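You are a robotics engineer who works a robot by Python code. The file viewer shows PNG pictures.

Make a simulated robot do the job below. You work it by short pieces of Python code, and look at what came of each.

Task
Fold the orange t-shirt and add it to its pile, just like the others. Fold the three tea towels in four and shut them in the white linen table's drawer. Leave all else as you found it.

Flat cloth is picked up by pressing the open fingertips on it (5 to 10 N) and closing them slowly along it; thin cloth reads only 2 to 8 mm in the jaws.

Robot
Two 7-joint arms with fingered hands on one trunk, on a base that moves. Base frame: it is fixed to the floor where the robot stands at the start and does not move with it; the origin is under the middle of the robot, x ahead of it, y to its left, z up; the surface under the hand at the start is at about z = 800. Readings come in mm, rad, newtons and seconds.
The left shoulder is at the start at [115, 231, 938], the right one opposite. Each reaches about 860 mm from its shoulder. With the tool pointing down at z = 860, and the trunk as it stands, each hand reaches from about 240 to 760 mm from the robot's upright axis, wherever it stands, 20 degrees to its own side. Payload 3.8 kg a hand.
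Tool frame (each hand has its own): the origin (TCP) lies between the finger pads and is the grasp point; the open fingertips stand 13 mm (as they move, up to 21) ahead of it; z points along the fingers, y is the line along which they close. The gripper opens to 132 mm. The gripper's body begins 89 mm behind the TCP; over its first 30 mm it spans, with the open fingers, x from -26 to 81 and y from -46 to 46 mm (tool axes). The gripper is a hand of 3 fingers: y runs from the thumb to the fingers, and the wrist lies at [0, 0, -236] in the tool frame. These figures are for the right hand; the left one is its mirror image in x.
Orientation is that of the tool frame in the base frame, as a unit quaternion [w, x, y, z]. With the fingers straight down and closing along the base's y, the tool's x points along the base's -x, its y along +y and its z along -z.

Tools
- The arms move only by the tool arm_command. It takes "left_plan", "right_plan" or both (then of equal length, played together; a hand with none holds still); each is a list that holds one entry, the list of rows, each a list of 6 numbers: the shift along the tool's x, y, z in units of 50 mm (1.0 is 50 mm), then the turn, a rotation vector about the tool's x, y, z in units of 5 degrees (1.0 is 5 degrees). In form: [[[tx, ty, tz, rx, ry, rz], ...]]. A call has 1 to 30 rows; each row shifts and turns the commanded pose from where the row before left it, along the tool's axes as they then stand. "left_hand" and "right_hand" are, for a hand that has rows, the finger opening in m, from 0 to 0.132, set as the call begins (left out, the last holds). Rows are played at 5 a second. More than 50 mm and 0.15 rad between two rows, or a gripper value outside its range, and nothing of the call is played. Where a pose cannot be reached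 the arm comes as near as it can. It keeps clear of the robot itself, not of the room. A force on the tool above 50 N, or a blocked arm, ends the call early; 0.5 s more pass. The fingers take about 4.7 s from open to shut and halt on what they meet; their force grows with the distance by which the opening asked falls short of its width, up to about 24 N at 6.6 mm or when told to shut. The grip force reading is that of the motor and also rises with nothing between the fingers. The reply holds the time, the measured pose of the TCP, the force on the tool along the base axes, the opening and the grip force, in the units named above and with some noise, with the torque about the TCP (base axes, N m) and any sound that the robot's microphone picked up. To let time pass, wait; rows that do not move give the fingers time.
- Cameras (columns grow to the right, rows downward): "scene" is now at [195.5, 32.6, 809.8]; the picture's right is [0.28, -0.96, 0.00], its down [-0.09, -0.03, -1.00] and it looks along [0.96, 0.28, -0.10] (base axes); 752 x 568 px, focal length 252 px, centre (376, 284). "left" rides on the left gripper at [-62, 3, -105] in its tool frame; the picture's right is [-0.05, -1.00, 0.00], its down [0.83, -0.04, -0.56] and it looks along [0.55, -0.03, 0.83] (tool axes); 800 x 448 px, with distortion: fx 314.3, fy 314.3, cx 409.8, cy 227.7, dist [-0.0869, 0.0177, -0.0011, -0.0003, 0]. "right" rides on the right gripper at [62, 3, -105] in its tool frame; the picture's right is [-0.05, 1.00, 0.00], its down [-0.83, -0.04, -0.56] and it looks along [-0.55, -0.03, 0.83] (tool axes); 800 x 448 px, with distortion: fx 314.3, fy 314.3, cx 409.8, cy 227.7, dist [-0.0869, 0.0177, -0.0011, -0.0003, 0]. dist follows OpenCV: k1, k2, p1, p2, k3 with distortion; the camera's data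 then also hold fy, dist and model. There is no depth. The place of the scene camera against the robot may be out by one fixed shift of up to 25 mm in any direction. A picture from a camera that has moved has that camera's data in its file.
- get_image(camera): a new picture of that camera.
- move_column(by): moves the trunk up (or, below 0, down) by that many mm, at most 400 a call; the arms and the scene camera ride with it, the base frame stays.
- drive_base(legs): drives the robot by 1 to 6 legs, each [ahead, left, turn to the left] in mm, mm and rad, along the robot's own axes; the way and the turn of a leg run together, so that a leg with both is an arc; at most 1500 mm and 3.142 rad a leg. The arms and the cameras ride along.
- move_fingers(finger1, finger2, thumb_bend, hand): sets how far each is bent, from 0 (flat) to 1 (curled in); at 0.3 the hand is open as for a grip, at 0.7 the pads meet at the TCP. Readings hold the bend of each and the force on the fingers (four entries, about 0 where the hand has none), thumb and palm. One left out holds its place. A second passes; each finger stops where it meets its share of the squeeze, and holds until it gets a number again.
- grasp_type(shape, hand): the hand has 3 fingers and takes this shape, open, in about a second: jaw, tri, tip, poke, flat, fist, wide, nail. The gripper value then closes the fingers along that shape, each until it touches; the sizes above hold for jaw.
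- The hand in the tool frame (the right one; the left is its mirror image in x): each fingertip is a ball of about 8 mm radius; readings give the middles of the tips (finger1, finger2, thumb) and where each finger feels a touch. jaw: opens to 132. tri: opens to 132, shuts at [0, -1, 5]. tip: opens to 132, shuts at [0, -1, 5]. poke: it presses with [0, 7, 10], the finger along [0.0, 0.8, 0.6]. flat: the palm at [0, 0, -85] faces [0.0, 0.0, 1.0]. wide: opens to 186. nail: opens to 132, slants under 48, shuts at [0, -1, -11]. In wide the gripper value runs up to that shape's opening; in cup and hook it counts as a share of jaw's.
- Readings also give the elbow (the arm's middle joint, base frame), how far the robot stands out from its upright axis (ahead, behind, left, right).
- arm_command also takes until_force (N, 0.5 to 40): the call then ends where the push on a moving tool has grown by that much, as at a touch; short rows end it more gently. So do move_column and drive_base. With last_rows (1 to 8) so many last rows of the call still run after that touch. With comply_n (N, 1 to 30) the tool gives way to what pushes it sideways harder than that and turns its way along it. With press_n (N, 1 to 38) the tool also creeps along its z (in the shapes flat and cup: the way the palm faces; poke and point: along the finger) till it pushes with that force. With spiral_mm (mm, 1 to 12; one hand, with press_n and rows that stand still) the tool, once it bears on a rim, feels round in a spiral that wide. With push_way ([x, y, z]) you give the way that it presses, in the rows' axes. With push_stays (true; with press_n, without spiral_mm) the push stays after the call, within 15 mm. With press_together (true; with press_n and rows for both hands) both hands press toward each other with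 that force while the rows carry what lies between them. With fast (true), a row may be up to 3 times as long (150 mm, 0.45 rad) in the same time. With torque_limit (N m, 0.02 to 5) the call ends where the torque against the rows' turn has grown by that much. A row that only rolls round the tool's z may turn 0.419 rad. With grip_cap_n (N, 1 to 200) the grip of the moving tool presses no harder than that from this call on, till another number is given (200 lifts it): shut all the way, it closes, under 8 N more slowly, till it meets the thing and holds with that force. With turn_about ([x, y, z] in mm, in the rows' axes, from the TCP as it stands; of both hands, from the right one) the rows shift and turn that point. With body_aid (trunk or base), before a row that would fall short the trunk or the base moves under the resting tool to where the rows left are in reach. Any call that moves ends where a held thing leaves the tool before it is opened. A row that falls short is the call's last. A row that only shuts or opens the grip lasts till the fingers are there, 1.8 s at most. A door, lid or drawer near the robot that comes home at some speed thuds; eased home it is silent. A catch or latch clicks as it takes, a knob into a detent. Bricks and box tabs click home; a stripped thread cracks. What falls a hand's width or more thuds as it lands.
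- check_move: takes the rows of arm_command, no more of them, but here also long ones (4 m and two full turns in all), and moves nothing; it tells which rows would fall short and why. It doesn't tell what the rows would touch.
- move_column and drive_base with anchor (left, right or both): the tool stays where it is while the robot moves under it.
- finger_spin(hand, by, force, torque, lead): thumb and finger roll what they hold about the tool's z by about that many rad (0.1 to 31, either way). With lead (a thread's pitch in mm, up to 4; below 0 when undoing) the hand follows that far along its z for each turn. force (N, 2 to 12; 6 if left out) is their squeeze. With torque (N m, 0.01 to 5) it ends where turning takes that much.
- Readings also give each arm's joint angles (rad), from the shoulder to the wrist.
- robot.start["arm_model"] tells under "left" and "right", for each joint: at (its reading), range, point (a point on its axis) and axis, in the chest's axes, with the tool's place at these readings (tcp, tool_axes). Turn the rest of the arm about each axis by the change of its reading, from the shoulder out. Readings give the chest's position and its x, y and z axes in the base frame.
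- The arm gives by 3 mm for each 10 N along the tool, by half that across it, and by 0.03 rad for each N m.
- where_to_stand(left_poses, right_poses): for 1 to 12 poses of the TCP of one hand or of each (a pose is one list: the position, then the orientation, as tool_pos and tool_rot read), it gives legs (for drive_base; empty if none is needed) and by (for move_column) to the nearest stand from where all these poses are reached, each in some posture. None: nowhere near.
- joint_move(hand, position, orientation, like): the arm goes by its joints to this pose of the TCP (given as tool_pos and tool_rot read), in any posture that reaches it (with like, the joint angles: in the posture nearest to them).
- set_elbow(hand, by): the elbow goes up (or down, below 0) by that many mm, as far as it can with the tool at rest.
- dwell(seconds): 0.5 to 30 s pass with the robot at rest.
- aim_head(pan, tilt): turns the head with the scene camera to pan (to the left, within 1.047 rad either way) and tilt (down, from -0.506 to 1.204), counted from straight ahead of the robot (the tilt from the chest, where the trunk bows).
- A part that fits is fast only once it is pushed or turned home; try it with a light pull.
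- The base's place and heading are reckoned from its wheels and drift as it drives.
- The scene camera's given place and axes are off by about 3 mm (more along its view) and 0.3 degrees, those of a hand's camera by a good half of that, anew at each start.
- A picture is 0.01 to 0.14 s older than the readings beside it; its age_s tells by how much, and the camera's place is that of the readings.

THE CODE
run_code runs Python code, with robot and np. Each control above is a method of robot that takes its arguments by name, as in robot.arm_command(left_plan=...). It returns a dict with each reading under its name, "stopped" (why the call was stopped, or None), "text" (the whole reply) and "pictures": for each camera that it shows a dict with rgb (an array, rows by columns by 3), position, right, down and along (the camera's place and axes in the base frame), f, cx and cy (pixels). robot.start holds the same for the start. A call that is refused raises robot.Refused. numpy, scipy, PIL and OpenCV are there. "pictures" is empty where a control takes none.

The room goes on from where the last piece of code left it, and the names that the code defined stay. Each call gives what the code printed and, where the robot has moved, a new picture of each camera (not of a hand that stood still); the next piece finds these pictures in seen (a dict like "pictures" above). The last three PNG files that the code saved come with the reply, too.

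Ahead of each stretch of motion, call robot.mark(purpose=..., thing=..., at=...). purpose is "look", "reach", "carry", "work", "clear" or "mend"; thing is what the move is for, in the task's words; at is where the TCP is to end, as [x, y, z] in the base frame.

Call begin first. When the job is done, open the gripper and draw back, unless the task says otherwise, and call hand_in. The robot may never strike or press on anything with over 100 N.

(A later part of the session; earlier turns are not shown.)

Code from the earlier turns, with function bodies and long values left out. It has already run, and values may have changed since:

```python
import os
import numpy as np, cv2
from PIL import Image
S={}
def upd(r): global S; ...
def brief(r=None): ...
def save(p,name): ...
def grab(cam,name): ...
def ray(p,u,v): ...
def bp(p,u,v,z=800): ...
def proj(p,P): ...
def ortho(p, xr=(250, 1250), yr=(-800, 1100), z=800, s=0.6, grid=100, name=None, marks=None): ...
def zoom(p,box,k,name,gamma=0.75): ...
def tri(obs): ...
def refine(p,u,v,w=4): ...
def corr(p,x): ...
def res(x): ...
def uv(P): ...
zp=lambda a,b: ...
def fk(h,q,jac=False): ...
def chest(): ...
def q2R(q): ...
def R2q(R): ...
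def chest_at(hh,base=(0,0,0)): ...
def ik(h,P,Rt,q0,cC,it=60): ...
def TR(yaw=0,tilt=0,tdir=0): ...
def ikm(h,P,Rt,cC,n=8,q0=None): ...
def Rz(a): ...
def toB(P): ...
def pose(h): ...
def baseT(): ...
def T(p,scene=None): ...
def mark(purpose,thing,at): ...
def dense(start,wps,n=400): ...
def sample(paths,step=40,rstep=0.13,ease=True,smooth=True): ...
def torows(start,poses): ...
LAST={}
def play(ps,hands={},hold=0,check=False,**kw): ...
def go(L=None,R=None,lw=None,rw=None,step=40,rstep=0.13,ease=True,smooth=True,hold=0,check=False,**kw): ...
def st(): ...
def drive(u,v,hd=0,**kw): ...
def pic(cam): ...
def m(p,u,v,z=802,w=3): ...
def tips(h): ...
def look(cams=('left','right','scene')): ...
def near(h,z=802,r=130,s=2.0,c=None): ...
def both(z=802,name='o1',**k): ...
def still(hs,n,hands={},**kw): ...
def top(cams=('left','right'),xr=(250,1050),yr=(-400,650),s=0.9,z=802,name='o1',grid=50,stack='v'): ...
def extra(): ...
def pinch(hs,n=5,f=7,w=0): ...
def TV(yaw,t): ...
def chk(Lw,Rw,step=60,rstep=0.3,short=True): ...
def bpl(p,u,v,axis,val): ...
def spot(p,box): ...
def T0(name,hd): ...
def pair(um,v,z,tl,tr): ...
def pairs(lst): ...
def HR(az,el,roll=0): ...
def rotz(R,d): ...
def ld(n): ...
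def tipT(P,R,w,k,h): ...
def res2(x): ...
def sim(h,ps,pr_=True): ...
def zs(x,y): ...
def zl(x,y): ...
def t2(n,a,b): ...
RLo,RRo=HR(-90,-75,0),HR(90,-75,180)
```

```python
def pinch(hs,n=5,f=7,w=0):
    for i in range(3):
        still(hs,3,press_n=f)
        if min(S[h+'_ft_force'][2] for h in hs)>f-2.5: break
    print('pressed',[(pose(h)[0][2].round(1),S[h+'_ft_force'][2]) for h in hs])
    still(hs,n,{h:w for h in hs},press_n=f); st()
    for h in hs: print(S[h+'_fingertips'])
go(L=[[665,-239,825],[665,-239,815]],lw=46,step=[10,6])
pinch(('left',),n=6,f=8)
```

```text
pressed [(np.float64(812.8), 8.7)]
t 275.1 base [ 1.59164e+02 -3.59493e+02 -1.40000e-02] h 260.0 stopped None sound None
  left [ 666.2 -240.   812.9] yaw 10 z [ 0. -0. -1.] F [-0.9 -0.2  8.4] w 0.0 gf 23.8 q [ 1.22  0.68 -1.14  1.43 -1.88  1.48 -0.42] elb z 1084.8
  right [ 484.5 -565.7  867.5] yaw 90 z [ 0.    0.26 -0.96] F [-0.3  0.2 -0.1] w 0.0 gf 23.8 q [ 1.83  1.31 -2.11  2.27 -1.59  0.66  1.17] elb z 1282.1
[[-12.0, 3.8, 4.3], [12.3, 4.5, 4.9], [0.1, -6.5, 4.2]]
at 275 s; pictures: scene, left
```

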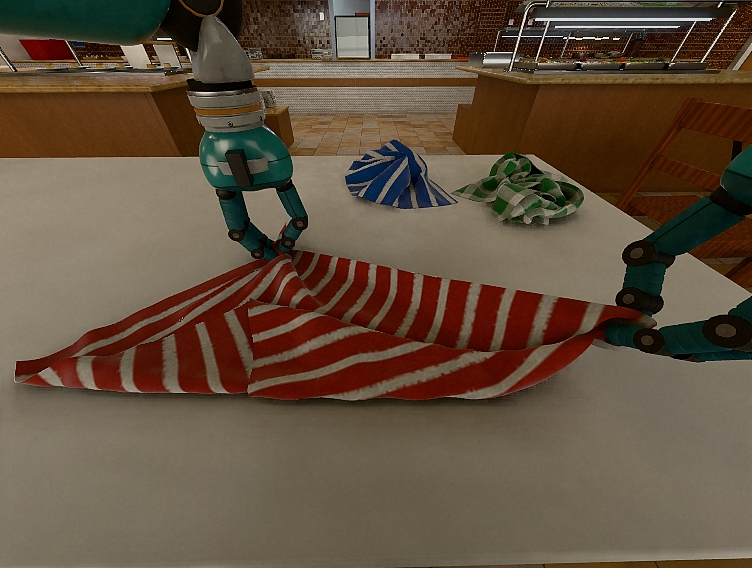

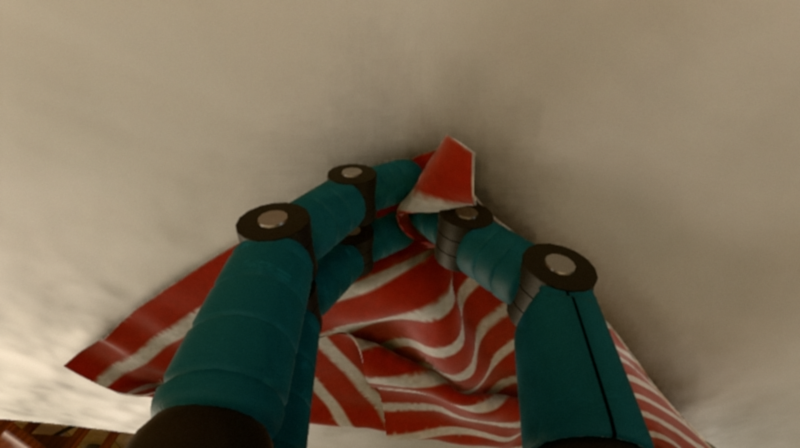

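```python
Lw=[([660,-236,860],TR(15)),([655,-200,1000],TR(55,5,-90)),([690,-170,1160],TR(90,10,-90))]
Rw=[([500,-562,900],RRo),([590,-558,1020],RRo),([690,-540,1160],HR(90,-78,180))]
ps_=sample({'left':Lw,'right':Rw},28); print(np.round([np.linalg.norm(a[0]-b[0]) for a,b in zip(ps_['left'],ps_['right'])]))
r=play(ps_,check=True)
if 'every row' in r['text']:
    mark('work','red tea towel',Lw[-1][0]); play(ps_,hold=3); st(); extra()
    upd(robot.aim_head(pan=0.0,tilt=0.35))
```

```text
[373. 367. 363. 361. 360. 361. 363. 364. 366. 367. 368. 369. 370. 370.
 370.]
15 rows; every row is in reach
left fingertips at the last pose, as now bent (base frame): [[701.0, -66.0, 1150.0], [703.0, -90.0, 1154.0], [714.0, -76.0, 1153.0]]
right fingertips at the last pose, as now bent (base frame): [[754.0, -451.0, 1153.0], [752.0, -427.0, 1156.0], [760.0, -438.0, 1157.0]]
t 279.4 base [ 1.59164e+02 -3.59493e+02 -1.40000e-02] h 260.0 stopped None sound None
  left [ 690.1 -170.7 1157. ] yaw 90 z [-0.   -0.17 -0.99] F [ 0.1 -0.1  0. ] w 0.0 gf 23.7 q [ 1.78  1.02 -1.07  1.29 -1.28  1.81  0.77] elb z 1282.0
  right [ 691.  -537.5 1160.2] yaw 90 z [-0.    0.21 -0.98] F [-0.2  0.7 -0.8] w 0.0 gf 24.3 q [ 2.18  0.99 -1.79  1.24 -0.84  1.49  0.59] elb z 1366.0
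   >> stops so far: 1
at 281 s; pictures: scene, right, left
```

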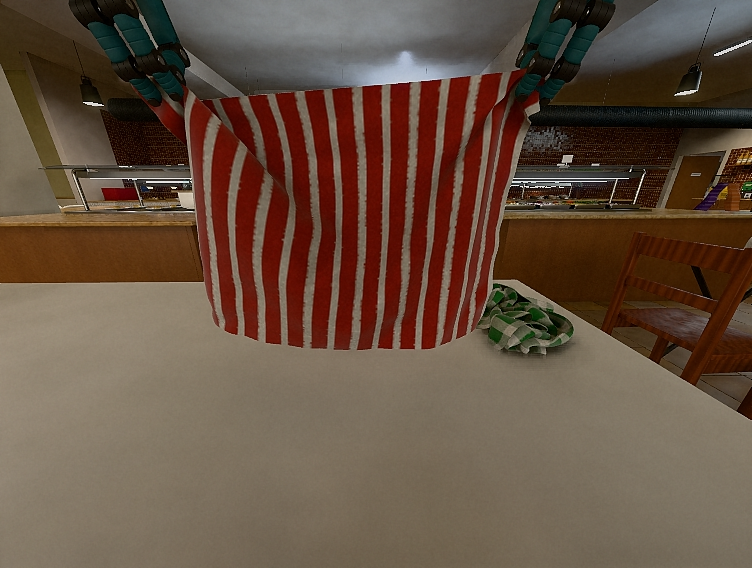

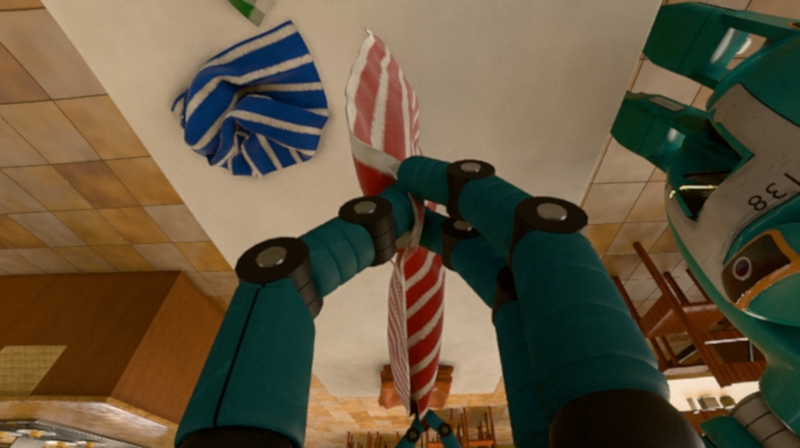

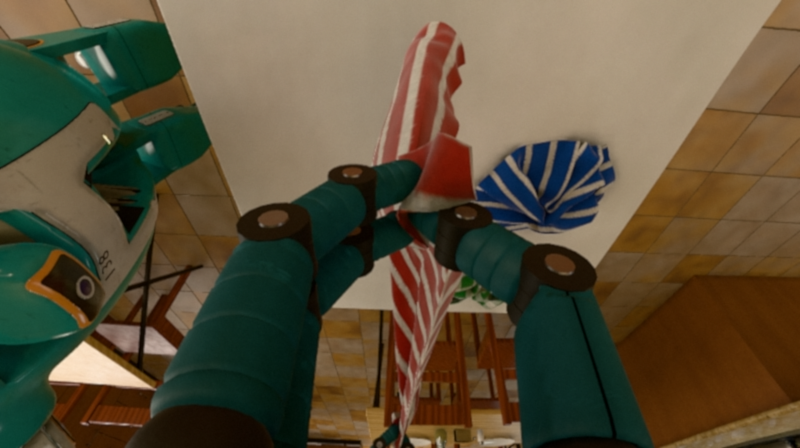

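```python
def two(lst,vl,vr,RL_,RR_): return [([u,vl,z],RL_) for u,z in lst],[([u,vr,z],RR_) for u,z in lst]
RL_,RR_=TR(90,10,-90),TR(90,10,90)
Lw,Rw=two([(712,1105),(660,1050),(575,975),(480,895)],-168,-539,RL_,RR_)
r=go(L=Lw,R=Rw,step=26,check=True)
if 'every row' in r['text']:
    mark('work','red tea towel',Lw[-1][0]); go(L=Lw,R=Rw,step=26); st(); extra()
    upd(robot.aim_head(pan=0.0,tilt=0.8)); look(); top(('scene',),xr=(400,850),yr=(-650,-50),s=1.6)
```

```text
16 rows; every row is in reach
left fingertips at the last pose, as now bent (base frame): [[494.0, -91.0, 887.0], [496.0, -114.0, 891.0], [506.0, -101.0, 890.0]]
right fingertips at the last pose, as now bent (base frame): [[545.0, -482.0, 889.0], [543.0, -458.0, 891.0], [551.0, -469.0, 892.0]]
t 287.6 base [ 1.59164e+02 -3.59493e+02 -1.40000e-02] h 260.0 stopped None sound None
  left [ 480.3 -167.5  894.9] yaw 90 z [ 0.   -0.17 -0.99] F [ 0.  -0.6  0.4] w 0.0 gf 24.2 q [ 1.18  1.36 -1.2   2.35 -1.68  1.23  1.28] elb z 1184.9
  right [ 479.7 -539.6  894.9] yaw 90 z [ 0.    0.17 -0.99] F [-0.   0.5 -0.4] w 0.0 gf 24.4 q [ 1.98  1.2  -2.12  2.31 -1.58  0.75  1.35] elb z 1309.9
   >> stops so far: 1
at 289 s; pictures: scene, right, left, o1.png
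```

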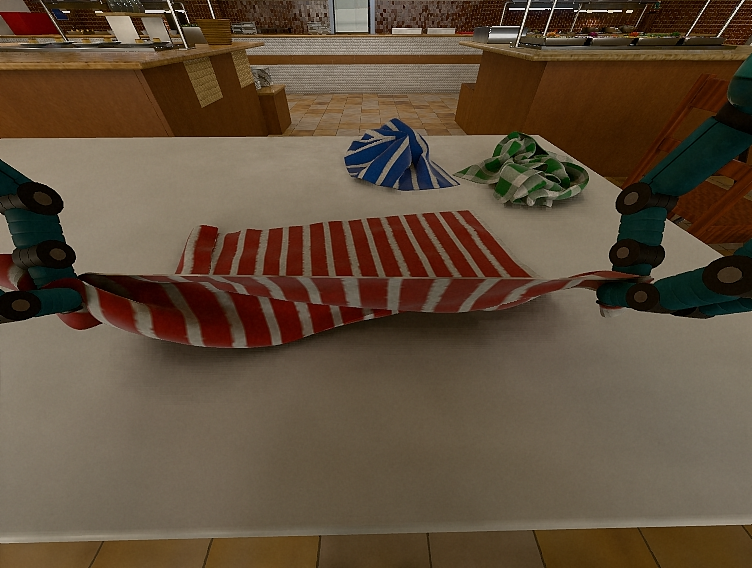

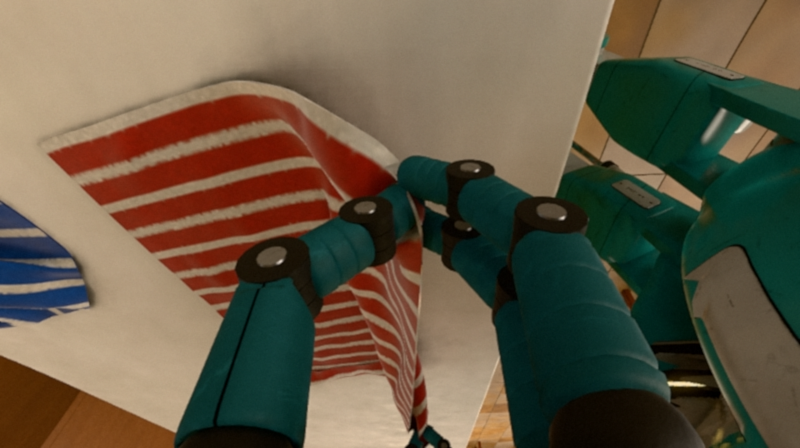

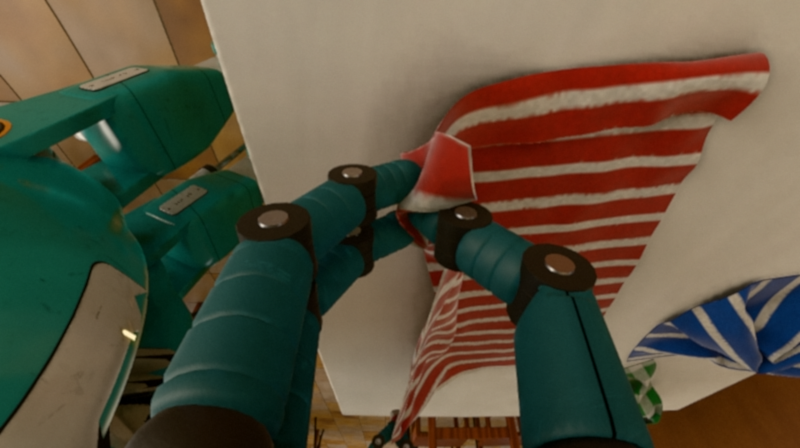

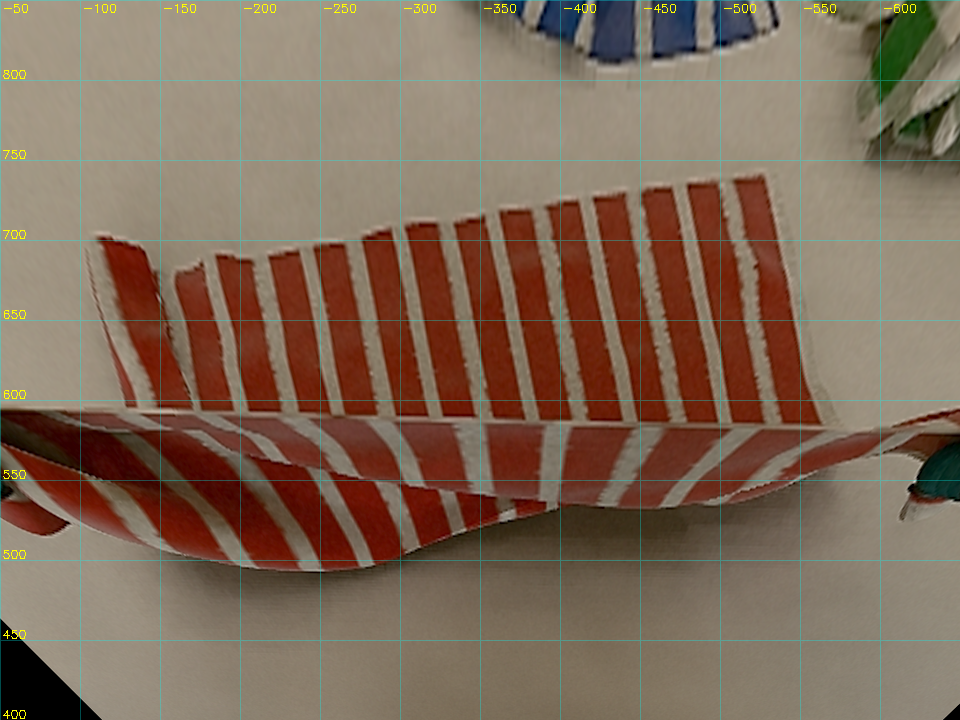

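```python
Lw=[([450,-168,858],TR(85,10,-90)),([432,-170,826],TR(80,8,-90))]; Rw=[([462,-541,858],TR(90,10,90)),([448,-543,826],TR(90,8,90))]
r=go(L=Lw,R=Rw,step=18,check=True)
if 'every row' in r['text']:
    mark('work','red tea towel',Lw[-1][0]); go(L=Lw,R=Rw,step=18)
    mark('clear','red tea towel',[470,-150,900])
    go(L=[[432,-168,828],[432,-160,845],([470,-150,900],TR(70))],lw=44,step=[0.6,6,25]); st(); extra()
    look(); top(('scene',),xr=(370,850),yr=(-650,-50),s=1.6)
```

```text
6 rows; every row is in reach
left fingertips at the last pose, as now bent (base frame): [[449.0, -99.0, 819.0], [446.0, -122.0, 822.0], [458.0, -111.0, 822.0]]
right fingertips at the last pose, as now bent (base frame): [[515.0, -489.0, 820.0], [512.0, -465.0, 821.0], [520.0, -477.0, 822.0]]
t 294.2 base [ 1.59164e+02 -3.59493e+02 -1.40000e-02] h 260.0 stopped None sound None
  left [ 469.5 -150.   899.9] yaw 70 z [ 0.  0. -1.] F [0.  0.1 0.3] w 44.7 gf 0.1 q [ 1.27  1.31 -1.26  2.4  -1.72  1.4   1.05] elb z 1191.1
  right [ 447.8 -542.6  825.7] yaw 90 z [ 0.    0.14 -0.99] F [-0.2  0.1  0.1] w 0.0 gf 24.0 q [ 1.81  1.09 -2.18  2.34 -1.96  0.7   1.66] elb z 1265.9
   >> stops so far: 1
at 294 s; pictures: scene, right, left, o1.png
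```

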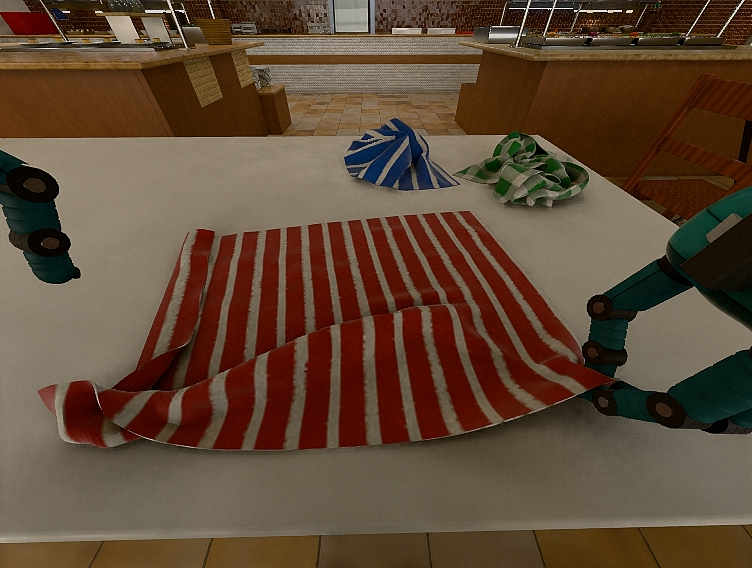

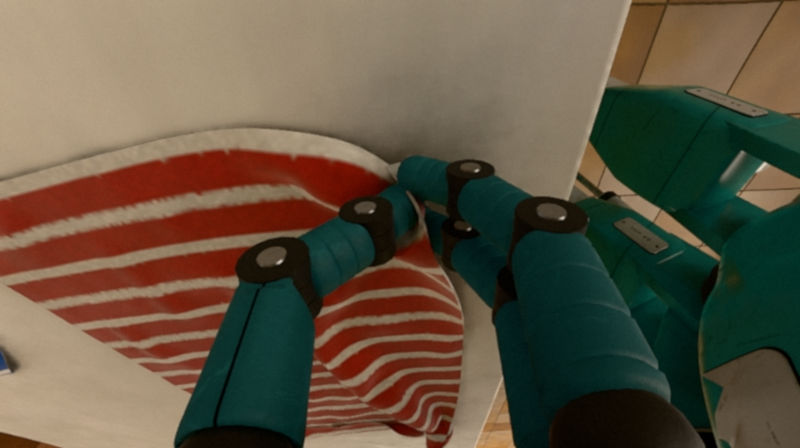

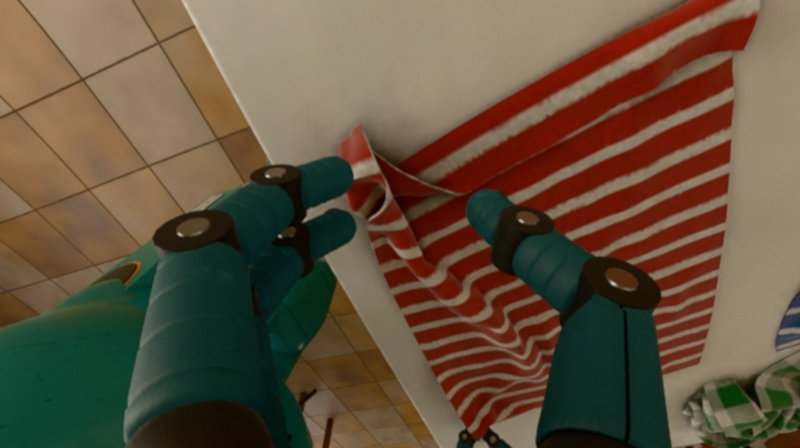

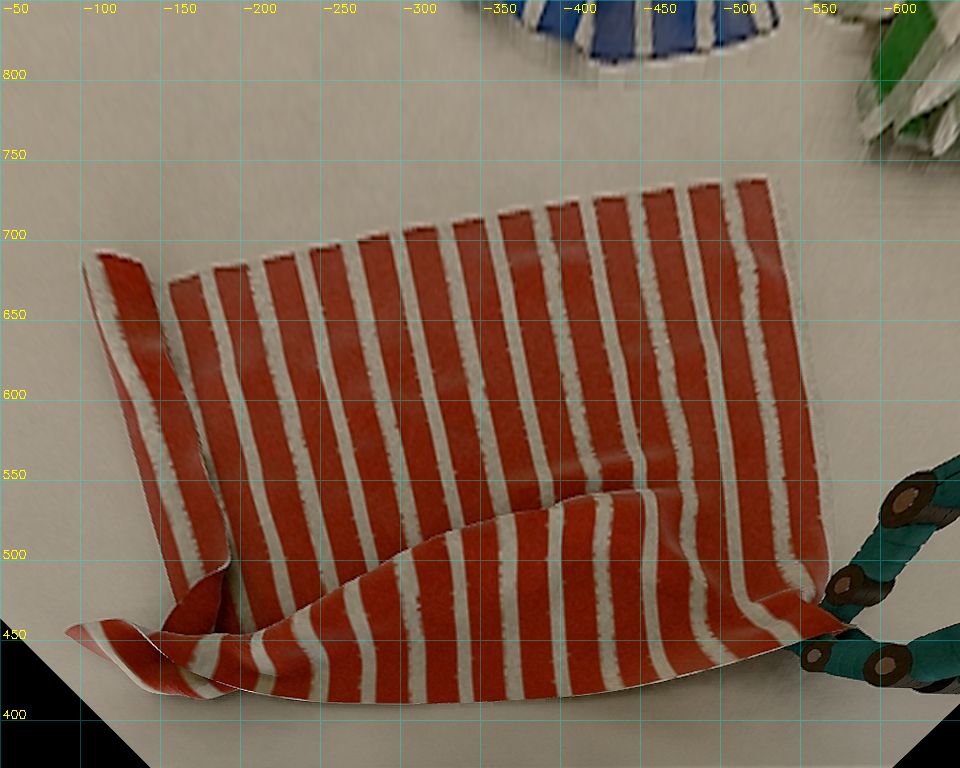

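```python
ps,pl=LAST['scene'],LAST['left']
a=zoom(ps,(20,330,220,470),5,'z0'); b_=zoom(pl,(320,105,480,245),5,'z0'); os.remove('z0.png')
Image.fromarray(np.hstack([a,b_])).save('z1.png')
print(tri([(ps,38,390),(pl,361,124)]))
```

```text
(array([ 445.73051899, -128.26058972,  829.73576007]), [array([ 3.6, -2.4]), array([-3.6, -0.2])])
at 294 s; pictures: z1.png
```

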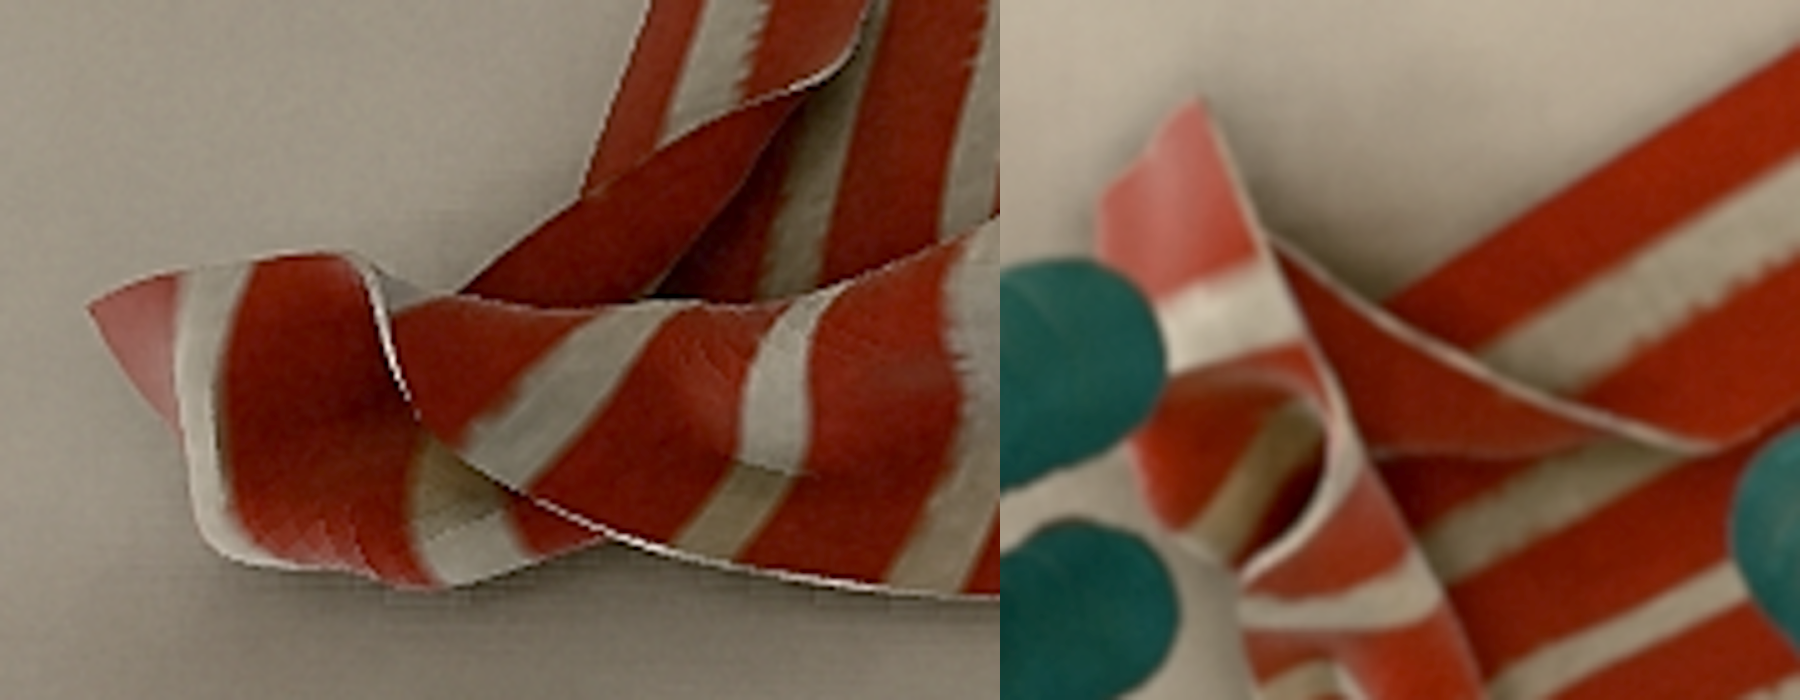

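```python
mark('mend','red tea towel',[440,-144,828])
go(L=[([443,-143,865],TR(88,8,-90)),([440,-144,829],TR(90,10,-90))],lw=28,step=[20,10]); st(); look(('left','scene'))
ps,pl=LAST['scene'],LAST['left']
a=zoom(ps,(0,320,200,460),5,'z0'); b_=zoom(pl,(330,125,490,265),5,'z0'); os.remove('z0.png')
Image.fromarray(np.hstack([a,b_])).save('z1.png')
```

```text
t 296.1 base [ 1.59164e+02 -3.59493e+02 -1.40000e-02] h 260.0 stopped None sound None
  left [ 440.2 -143.9  828.9] yaw 90 z [ 0.   -0.17 -0.99] F [-0.1 -0.1  0.6] w 27.3 gf 0.0 q [ 0.99  1.4  -1.28  2.41 -1.92  1.11  1.3 ] elb z 1159.0
  right [ 447.8 -542.6  825.7] yaw 90 z [ 0.    0.14 -0.99] F [-0.1  0.1  0. ] w 0.0 gf 24.6 q [ 1.81  1.09 -2.18  2.34 -1.96  0.7   1.66] elb z 1265.9
at 296 s; pictures: scene, left, z1.png
```

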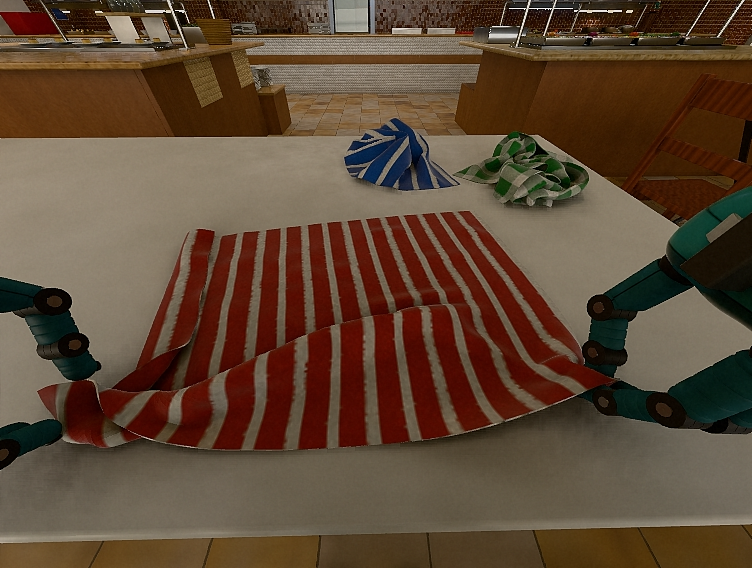

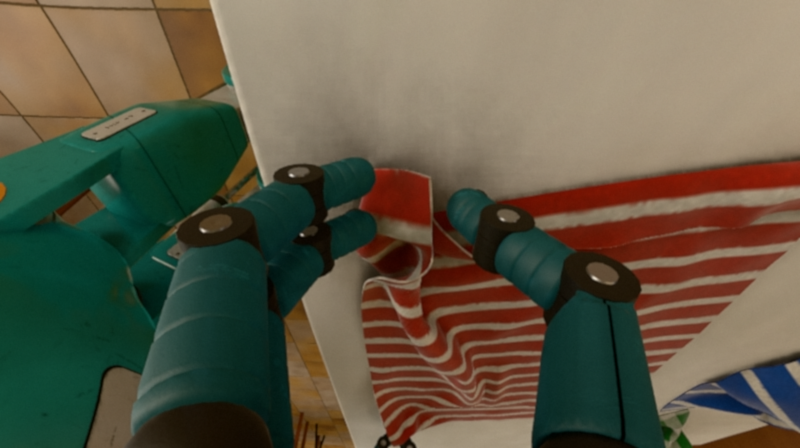

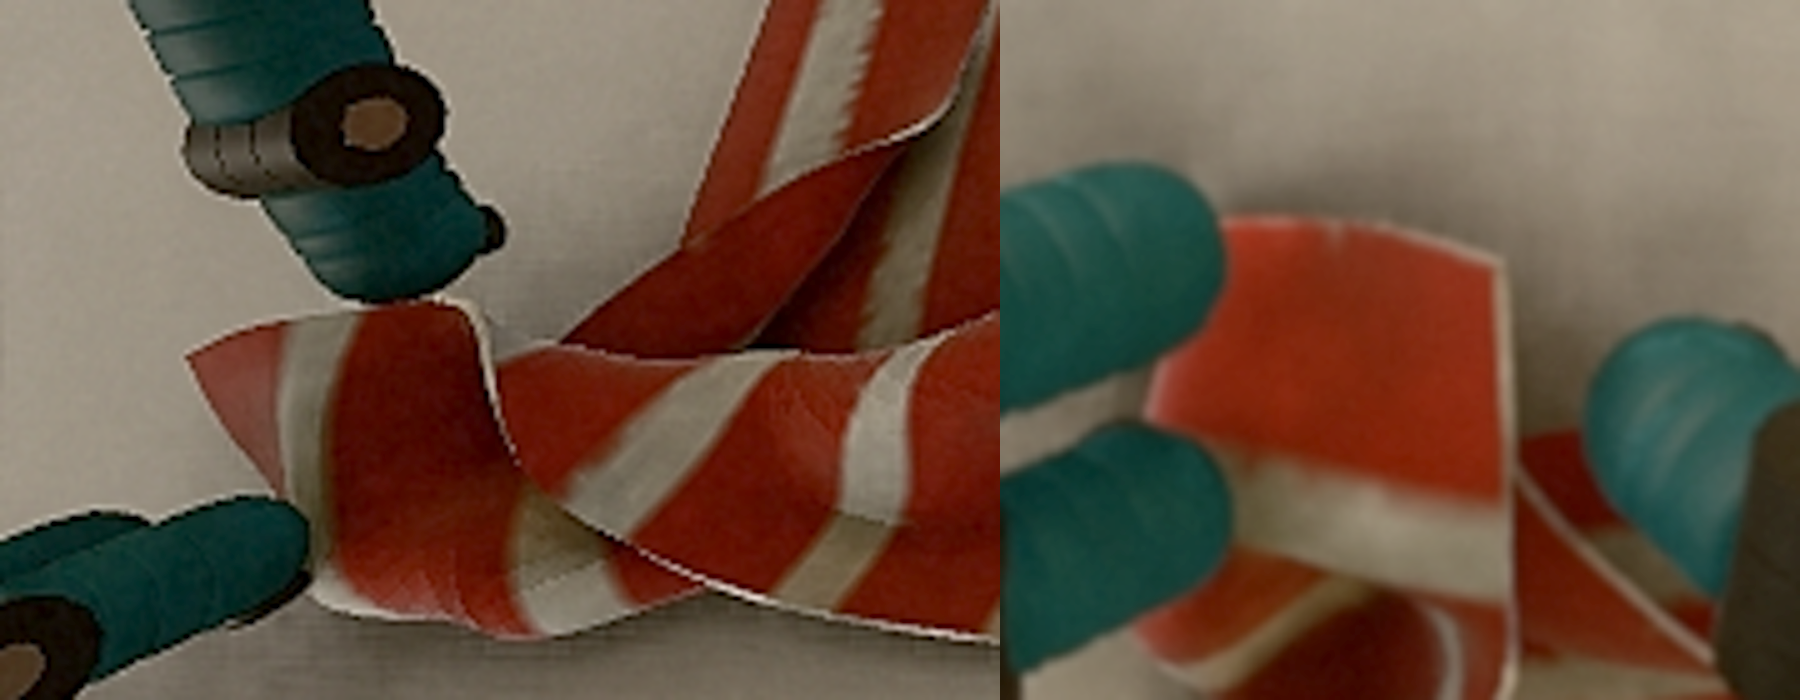

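```python
go(L=[[441,-146,823]],step=4)
still(('left',),3,{'left':0}); st(); print(S['left_fingertips'])
```

```text
t 299.3 base [ 1.59164e+02 -3.59493e+02 -1.40000e-02] h 260.0 stopped None sound None
  left [ 441.1 -146.5  823. ] yaw 90 z [ 0.   -0.17 -0.99] F [-0.4  0.3  0.5] w 0.0 gf 23.8 q [ 0.98  1.38 -1.29  2.4  -1.94  1.11  1.31] elb z 1154.0
  right [ 447.9 -542.7  825.7] yaw 90 z [ 0.    0.14 -0.99] F [-0.1  0.   0. ] w 0.0 gf 24.0 q [ 1.81  1.09 -2.18  2.34 -1.96  0.7   1.66] elb z 1265.9
[[-11.5, 3.6, 5.3], [12.4, 3.3, 5.8], [-0.4, -4.8, 5.4]]
at 299 s; pictures: scene, left
```

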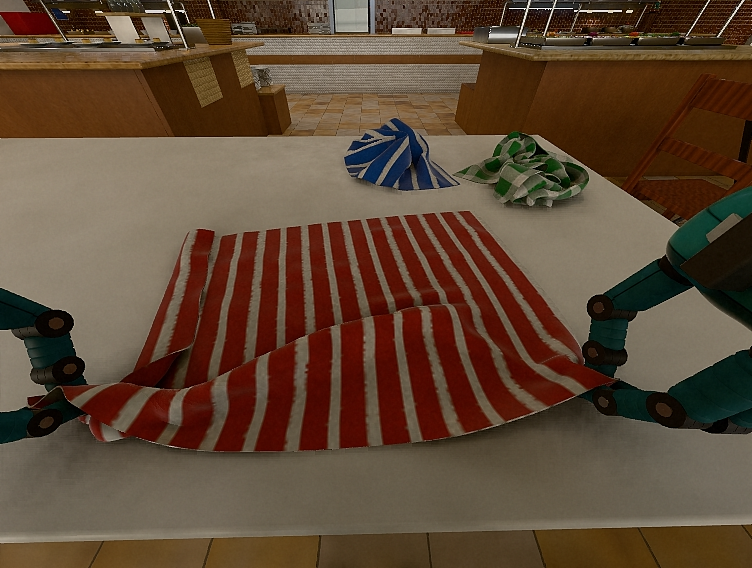

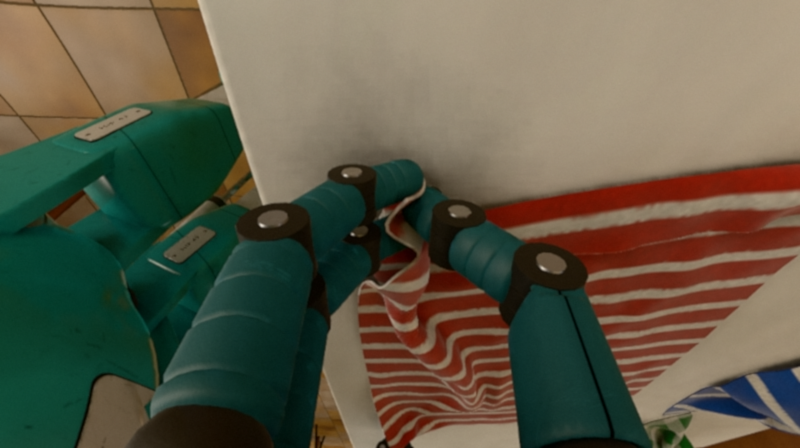

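```python
Lw=[([455,-135,870],RL_),([580,-135,1020],RL_),([690,-140,1150],RL_)]; Rw=[([458,-546,870],RR_),([580,-552,1020],RR_),([690,-558,1150],RR_)]
r=go(L=Lw,R=Rw,step=28,check=True)
if 'every row' in r['text']:
    mark('mend','red tea towel',Lw[-1][0]); go(L=Lw,R=Rw,step=28,hold=2); st(); extra()
    upd(robot.aim_head(pan=0.0,tilt=0.45))
```

```text
16 rows; every row is in reach
left fingertips at the last pose, as now bent (base frame): [[698.0, -35.0, 1142.0], [702.0, -58.0, 1146.0], [709.0, -45.0, 1144.0]]
right fingertips at the last pose, as now bent (base frame): [[757.0, -471.0, 1143.0], [754.0, -448.0, 1145.0], [762.0, -459.0, 1146.0]]
t 303.4 base [ 1.59164e+02 -3.59493e+02 -1.40000e-02] h 260.0 stopped None sound None
  left [ 691.5 -139.  1149.5] yaw 90 z [ 0.   -0.17 -0.99] F [-0.1 -0.1  0.1] w 0.0 gf 23.6 q [ 1.74  1.08 -1.08  1.29 -1.28  1.8   0.7 ] elb z 1278.9
  right [ 690.3 -557.9 1149.8] yaw 90 z [ 0.    0.17 -0.99] F [-0.5  0.2 -0.8] w 0.0 gf 23.7 q [ 2.18  1.01 -1.84  1.25 -0.85  1.47  0.57] elb z 1368.2
   >> stops so far: 1
at 305 s; pictures: scene, right, left
```

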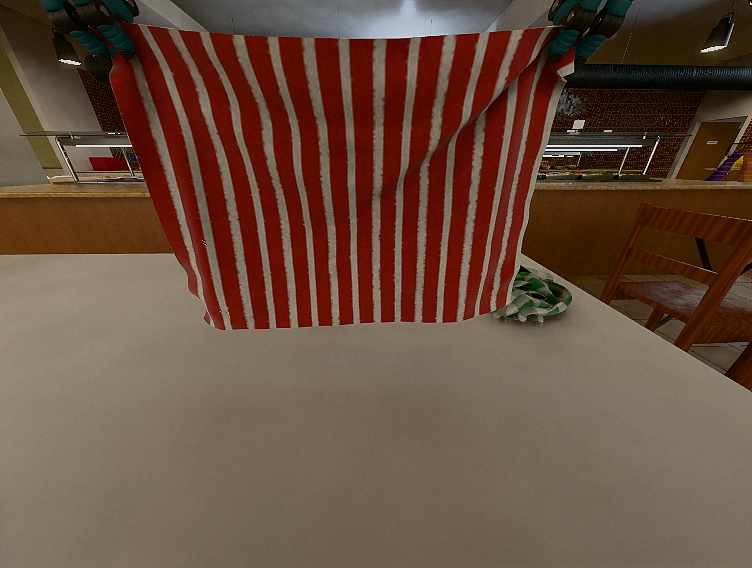

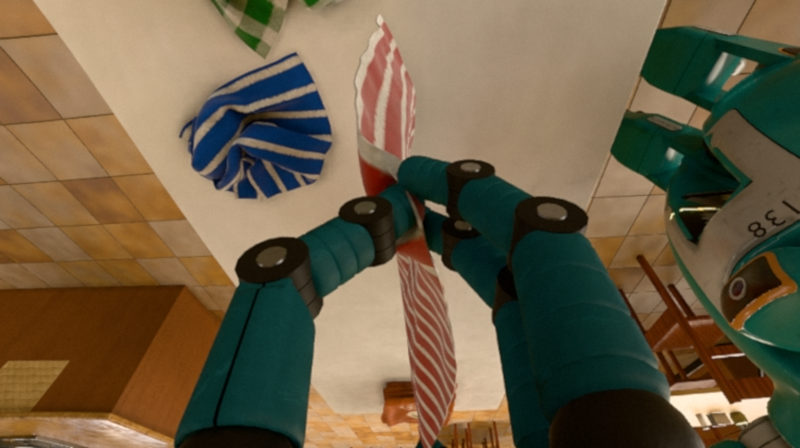

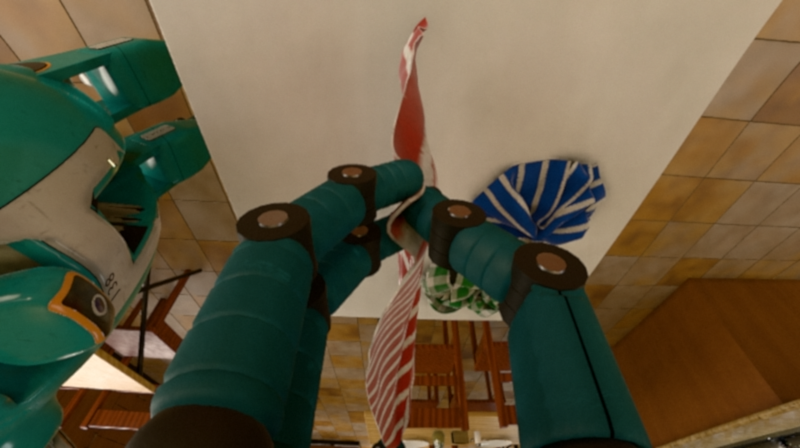

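```python
Lw,Rw=two([(712,1105),(660,1050),(580,975),(515,915)],-136,-562,RL_,RR_)
r=go(L=Lw,R=Rw,step=26,check=True)
if 'every row' in r['text']:
    mark('work','red tea towel',Lw[-1][0]); go(L=Lw,R=Rw,step=26); st(); extra()
    upd(robot.aim_head(pan=0.0,tilt=0.75)); look(); top(('left','right'),xr=(450,850),yr=(-650,-50),s=1.2)
```

```text
14 rows; every row is in reach
left fingertips at the last pose, as now bent (base frame): [[522.0, -57.0, 908.0], [527.0, -80.0, 912.0], [533.0, -67.0, 910.0]]
right fingertips at the last pose, as now bent (base frame): [[583.0, -500.0, 909.0], [580.0, -476.0, 911.0], [588.0, -487.0, 912.0]]
t 309.1 base [ 1.59164e+02 -3.59493e+02 -1.40000e-02] h 260.0 stopped None sound None
  left [ 513.5 -137.7  915.5] yaw 90 z [ 0.   -0.18 -0.98] F [-0.2 -0.4  0.4] w 0.0 gf 24.7 q [ 1.21  1.43 -1.17  2.24 -1.55  1.23  1.09] elb z 1202.9
  right [ 513.8 -562.3  915.4] yaw 90 z [-0.01  0.18 -0.98] F [-0.4  0.1 -0.8] w 0.0 gf 24.2 q [ 2.02  1.26 -2.13  2.2  -1.37  0.78  1.09] elb z 1320.0
   >> stops so far: 1
at 311 s; pictures: scene, right, left, o1.png
```

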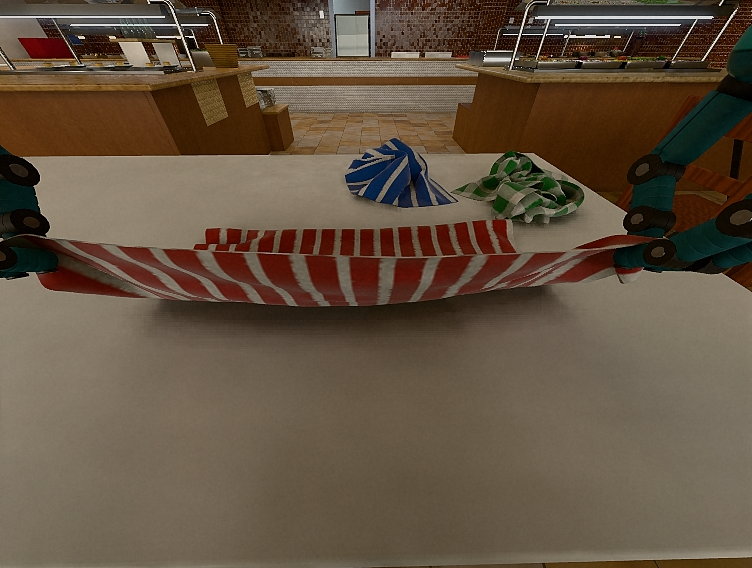

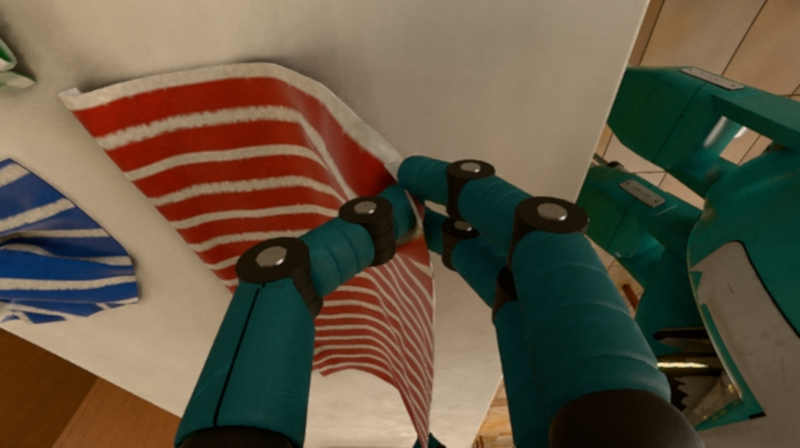

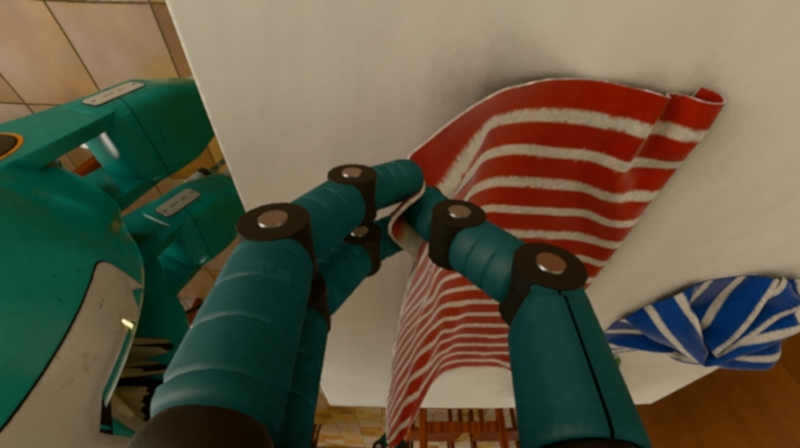

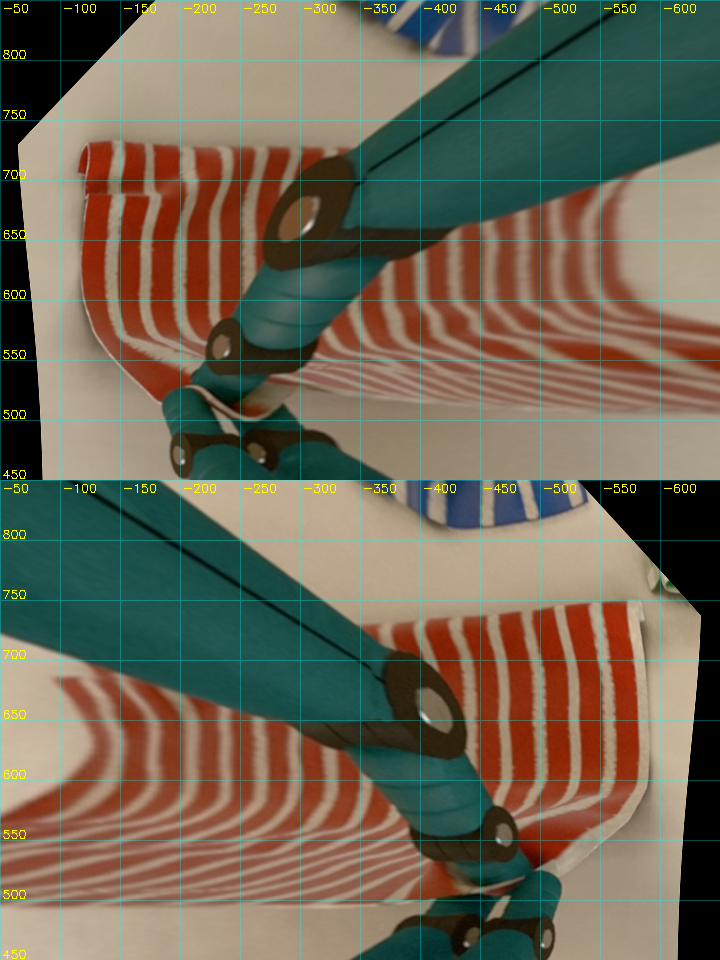

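```python
st()
look(['scene','left','right'])
```

```text
t 310.4 base [ 1.59164e+02 -3.59493e+02 -1.40000e-02] h 260.0 stopped None sound None
  left [ 513.7 -137.7  915.5] yaw 90 z [-0.   -0.18 -0.98] F [-0.2 -0.1  0.2] w 0.0 gf 24.2 q [ 1.21  1.43 -1.17  2.24 -1.54  1.23  1.09] elb z 1202.9
  right [ 514.  -562.2  915.4] yaw 90 z [-0.01  0.18 -0.98] F [-0.4  0.1 -0.6] w 0.0 gf 23.8 q [ 2.02  1.26 -2.13  2.2  -1.37  0.79  1.09] elb z 1320.0
at 311 s; pictures: none, as the robot has not moved
```

```python
Image.fromarray(LAST['scene']['rgb']).resize((1504,1136),Image.BICUBIC).save('s1.png')
Image.fromarray(np.vstack([LAST['left']['rgb'],LAST['right']['rgb']])).save('h1.png')
top(('scene',),xr=(350,1150),yr=(-850,50),s=1.3,name='o1')
```

```text
at 311 s; pictures: s1.png, h1.png, o1.png
```

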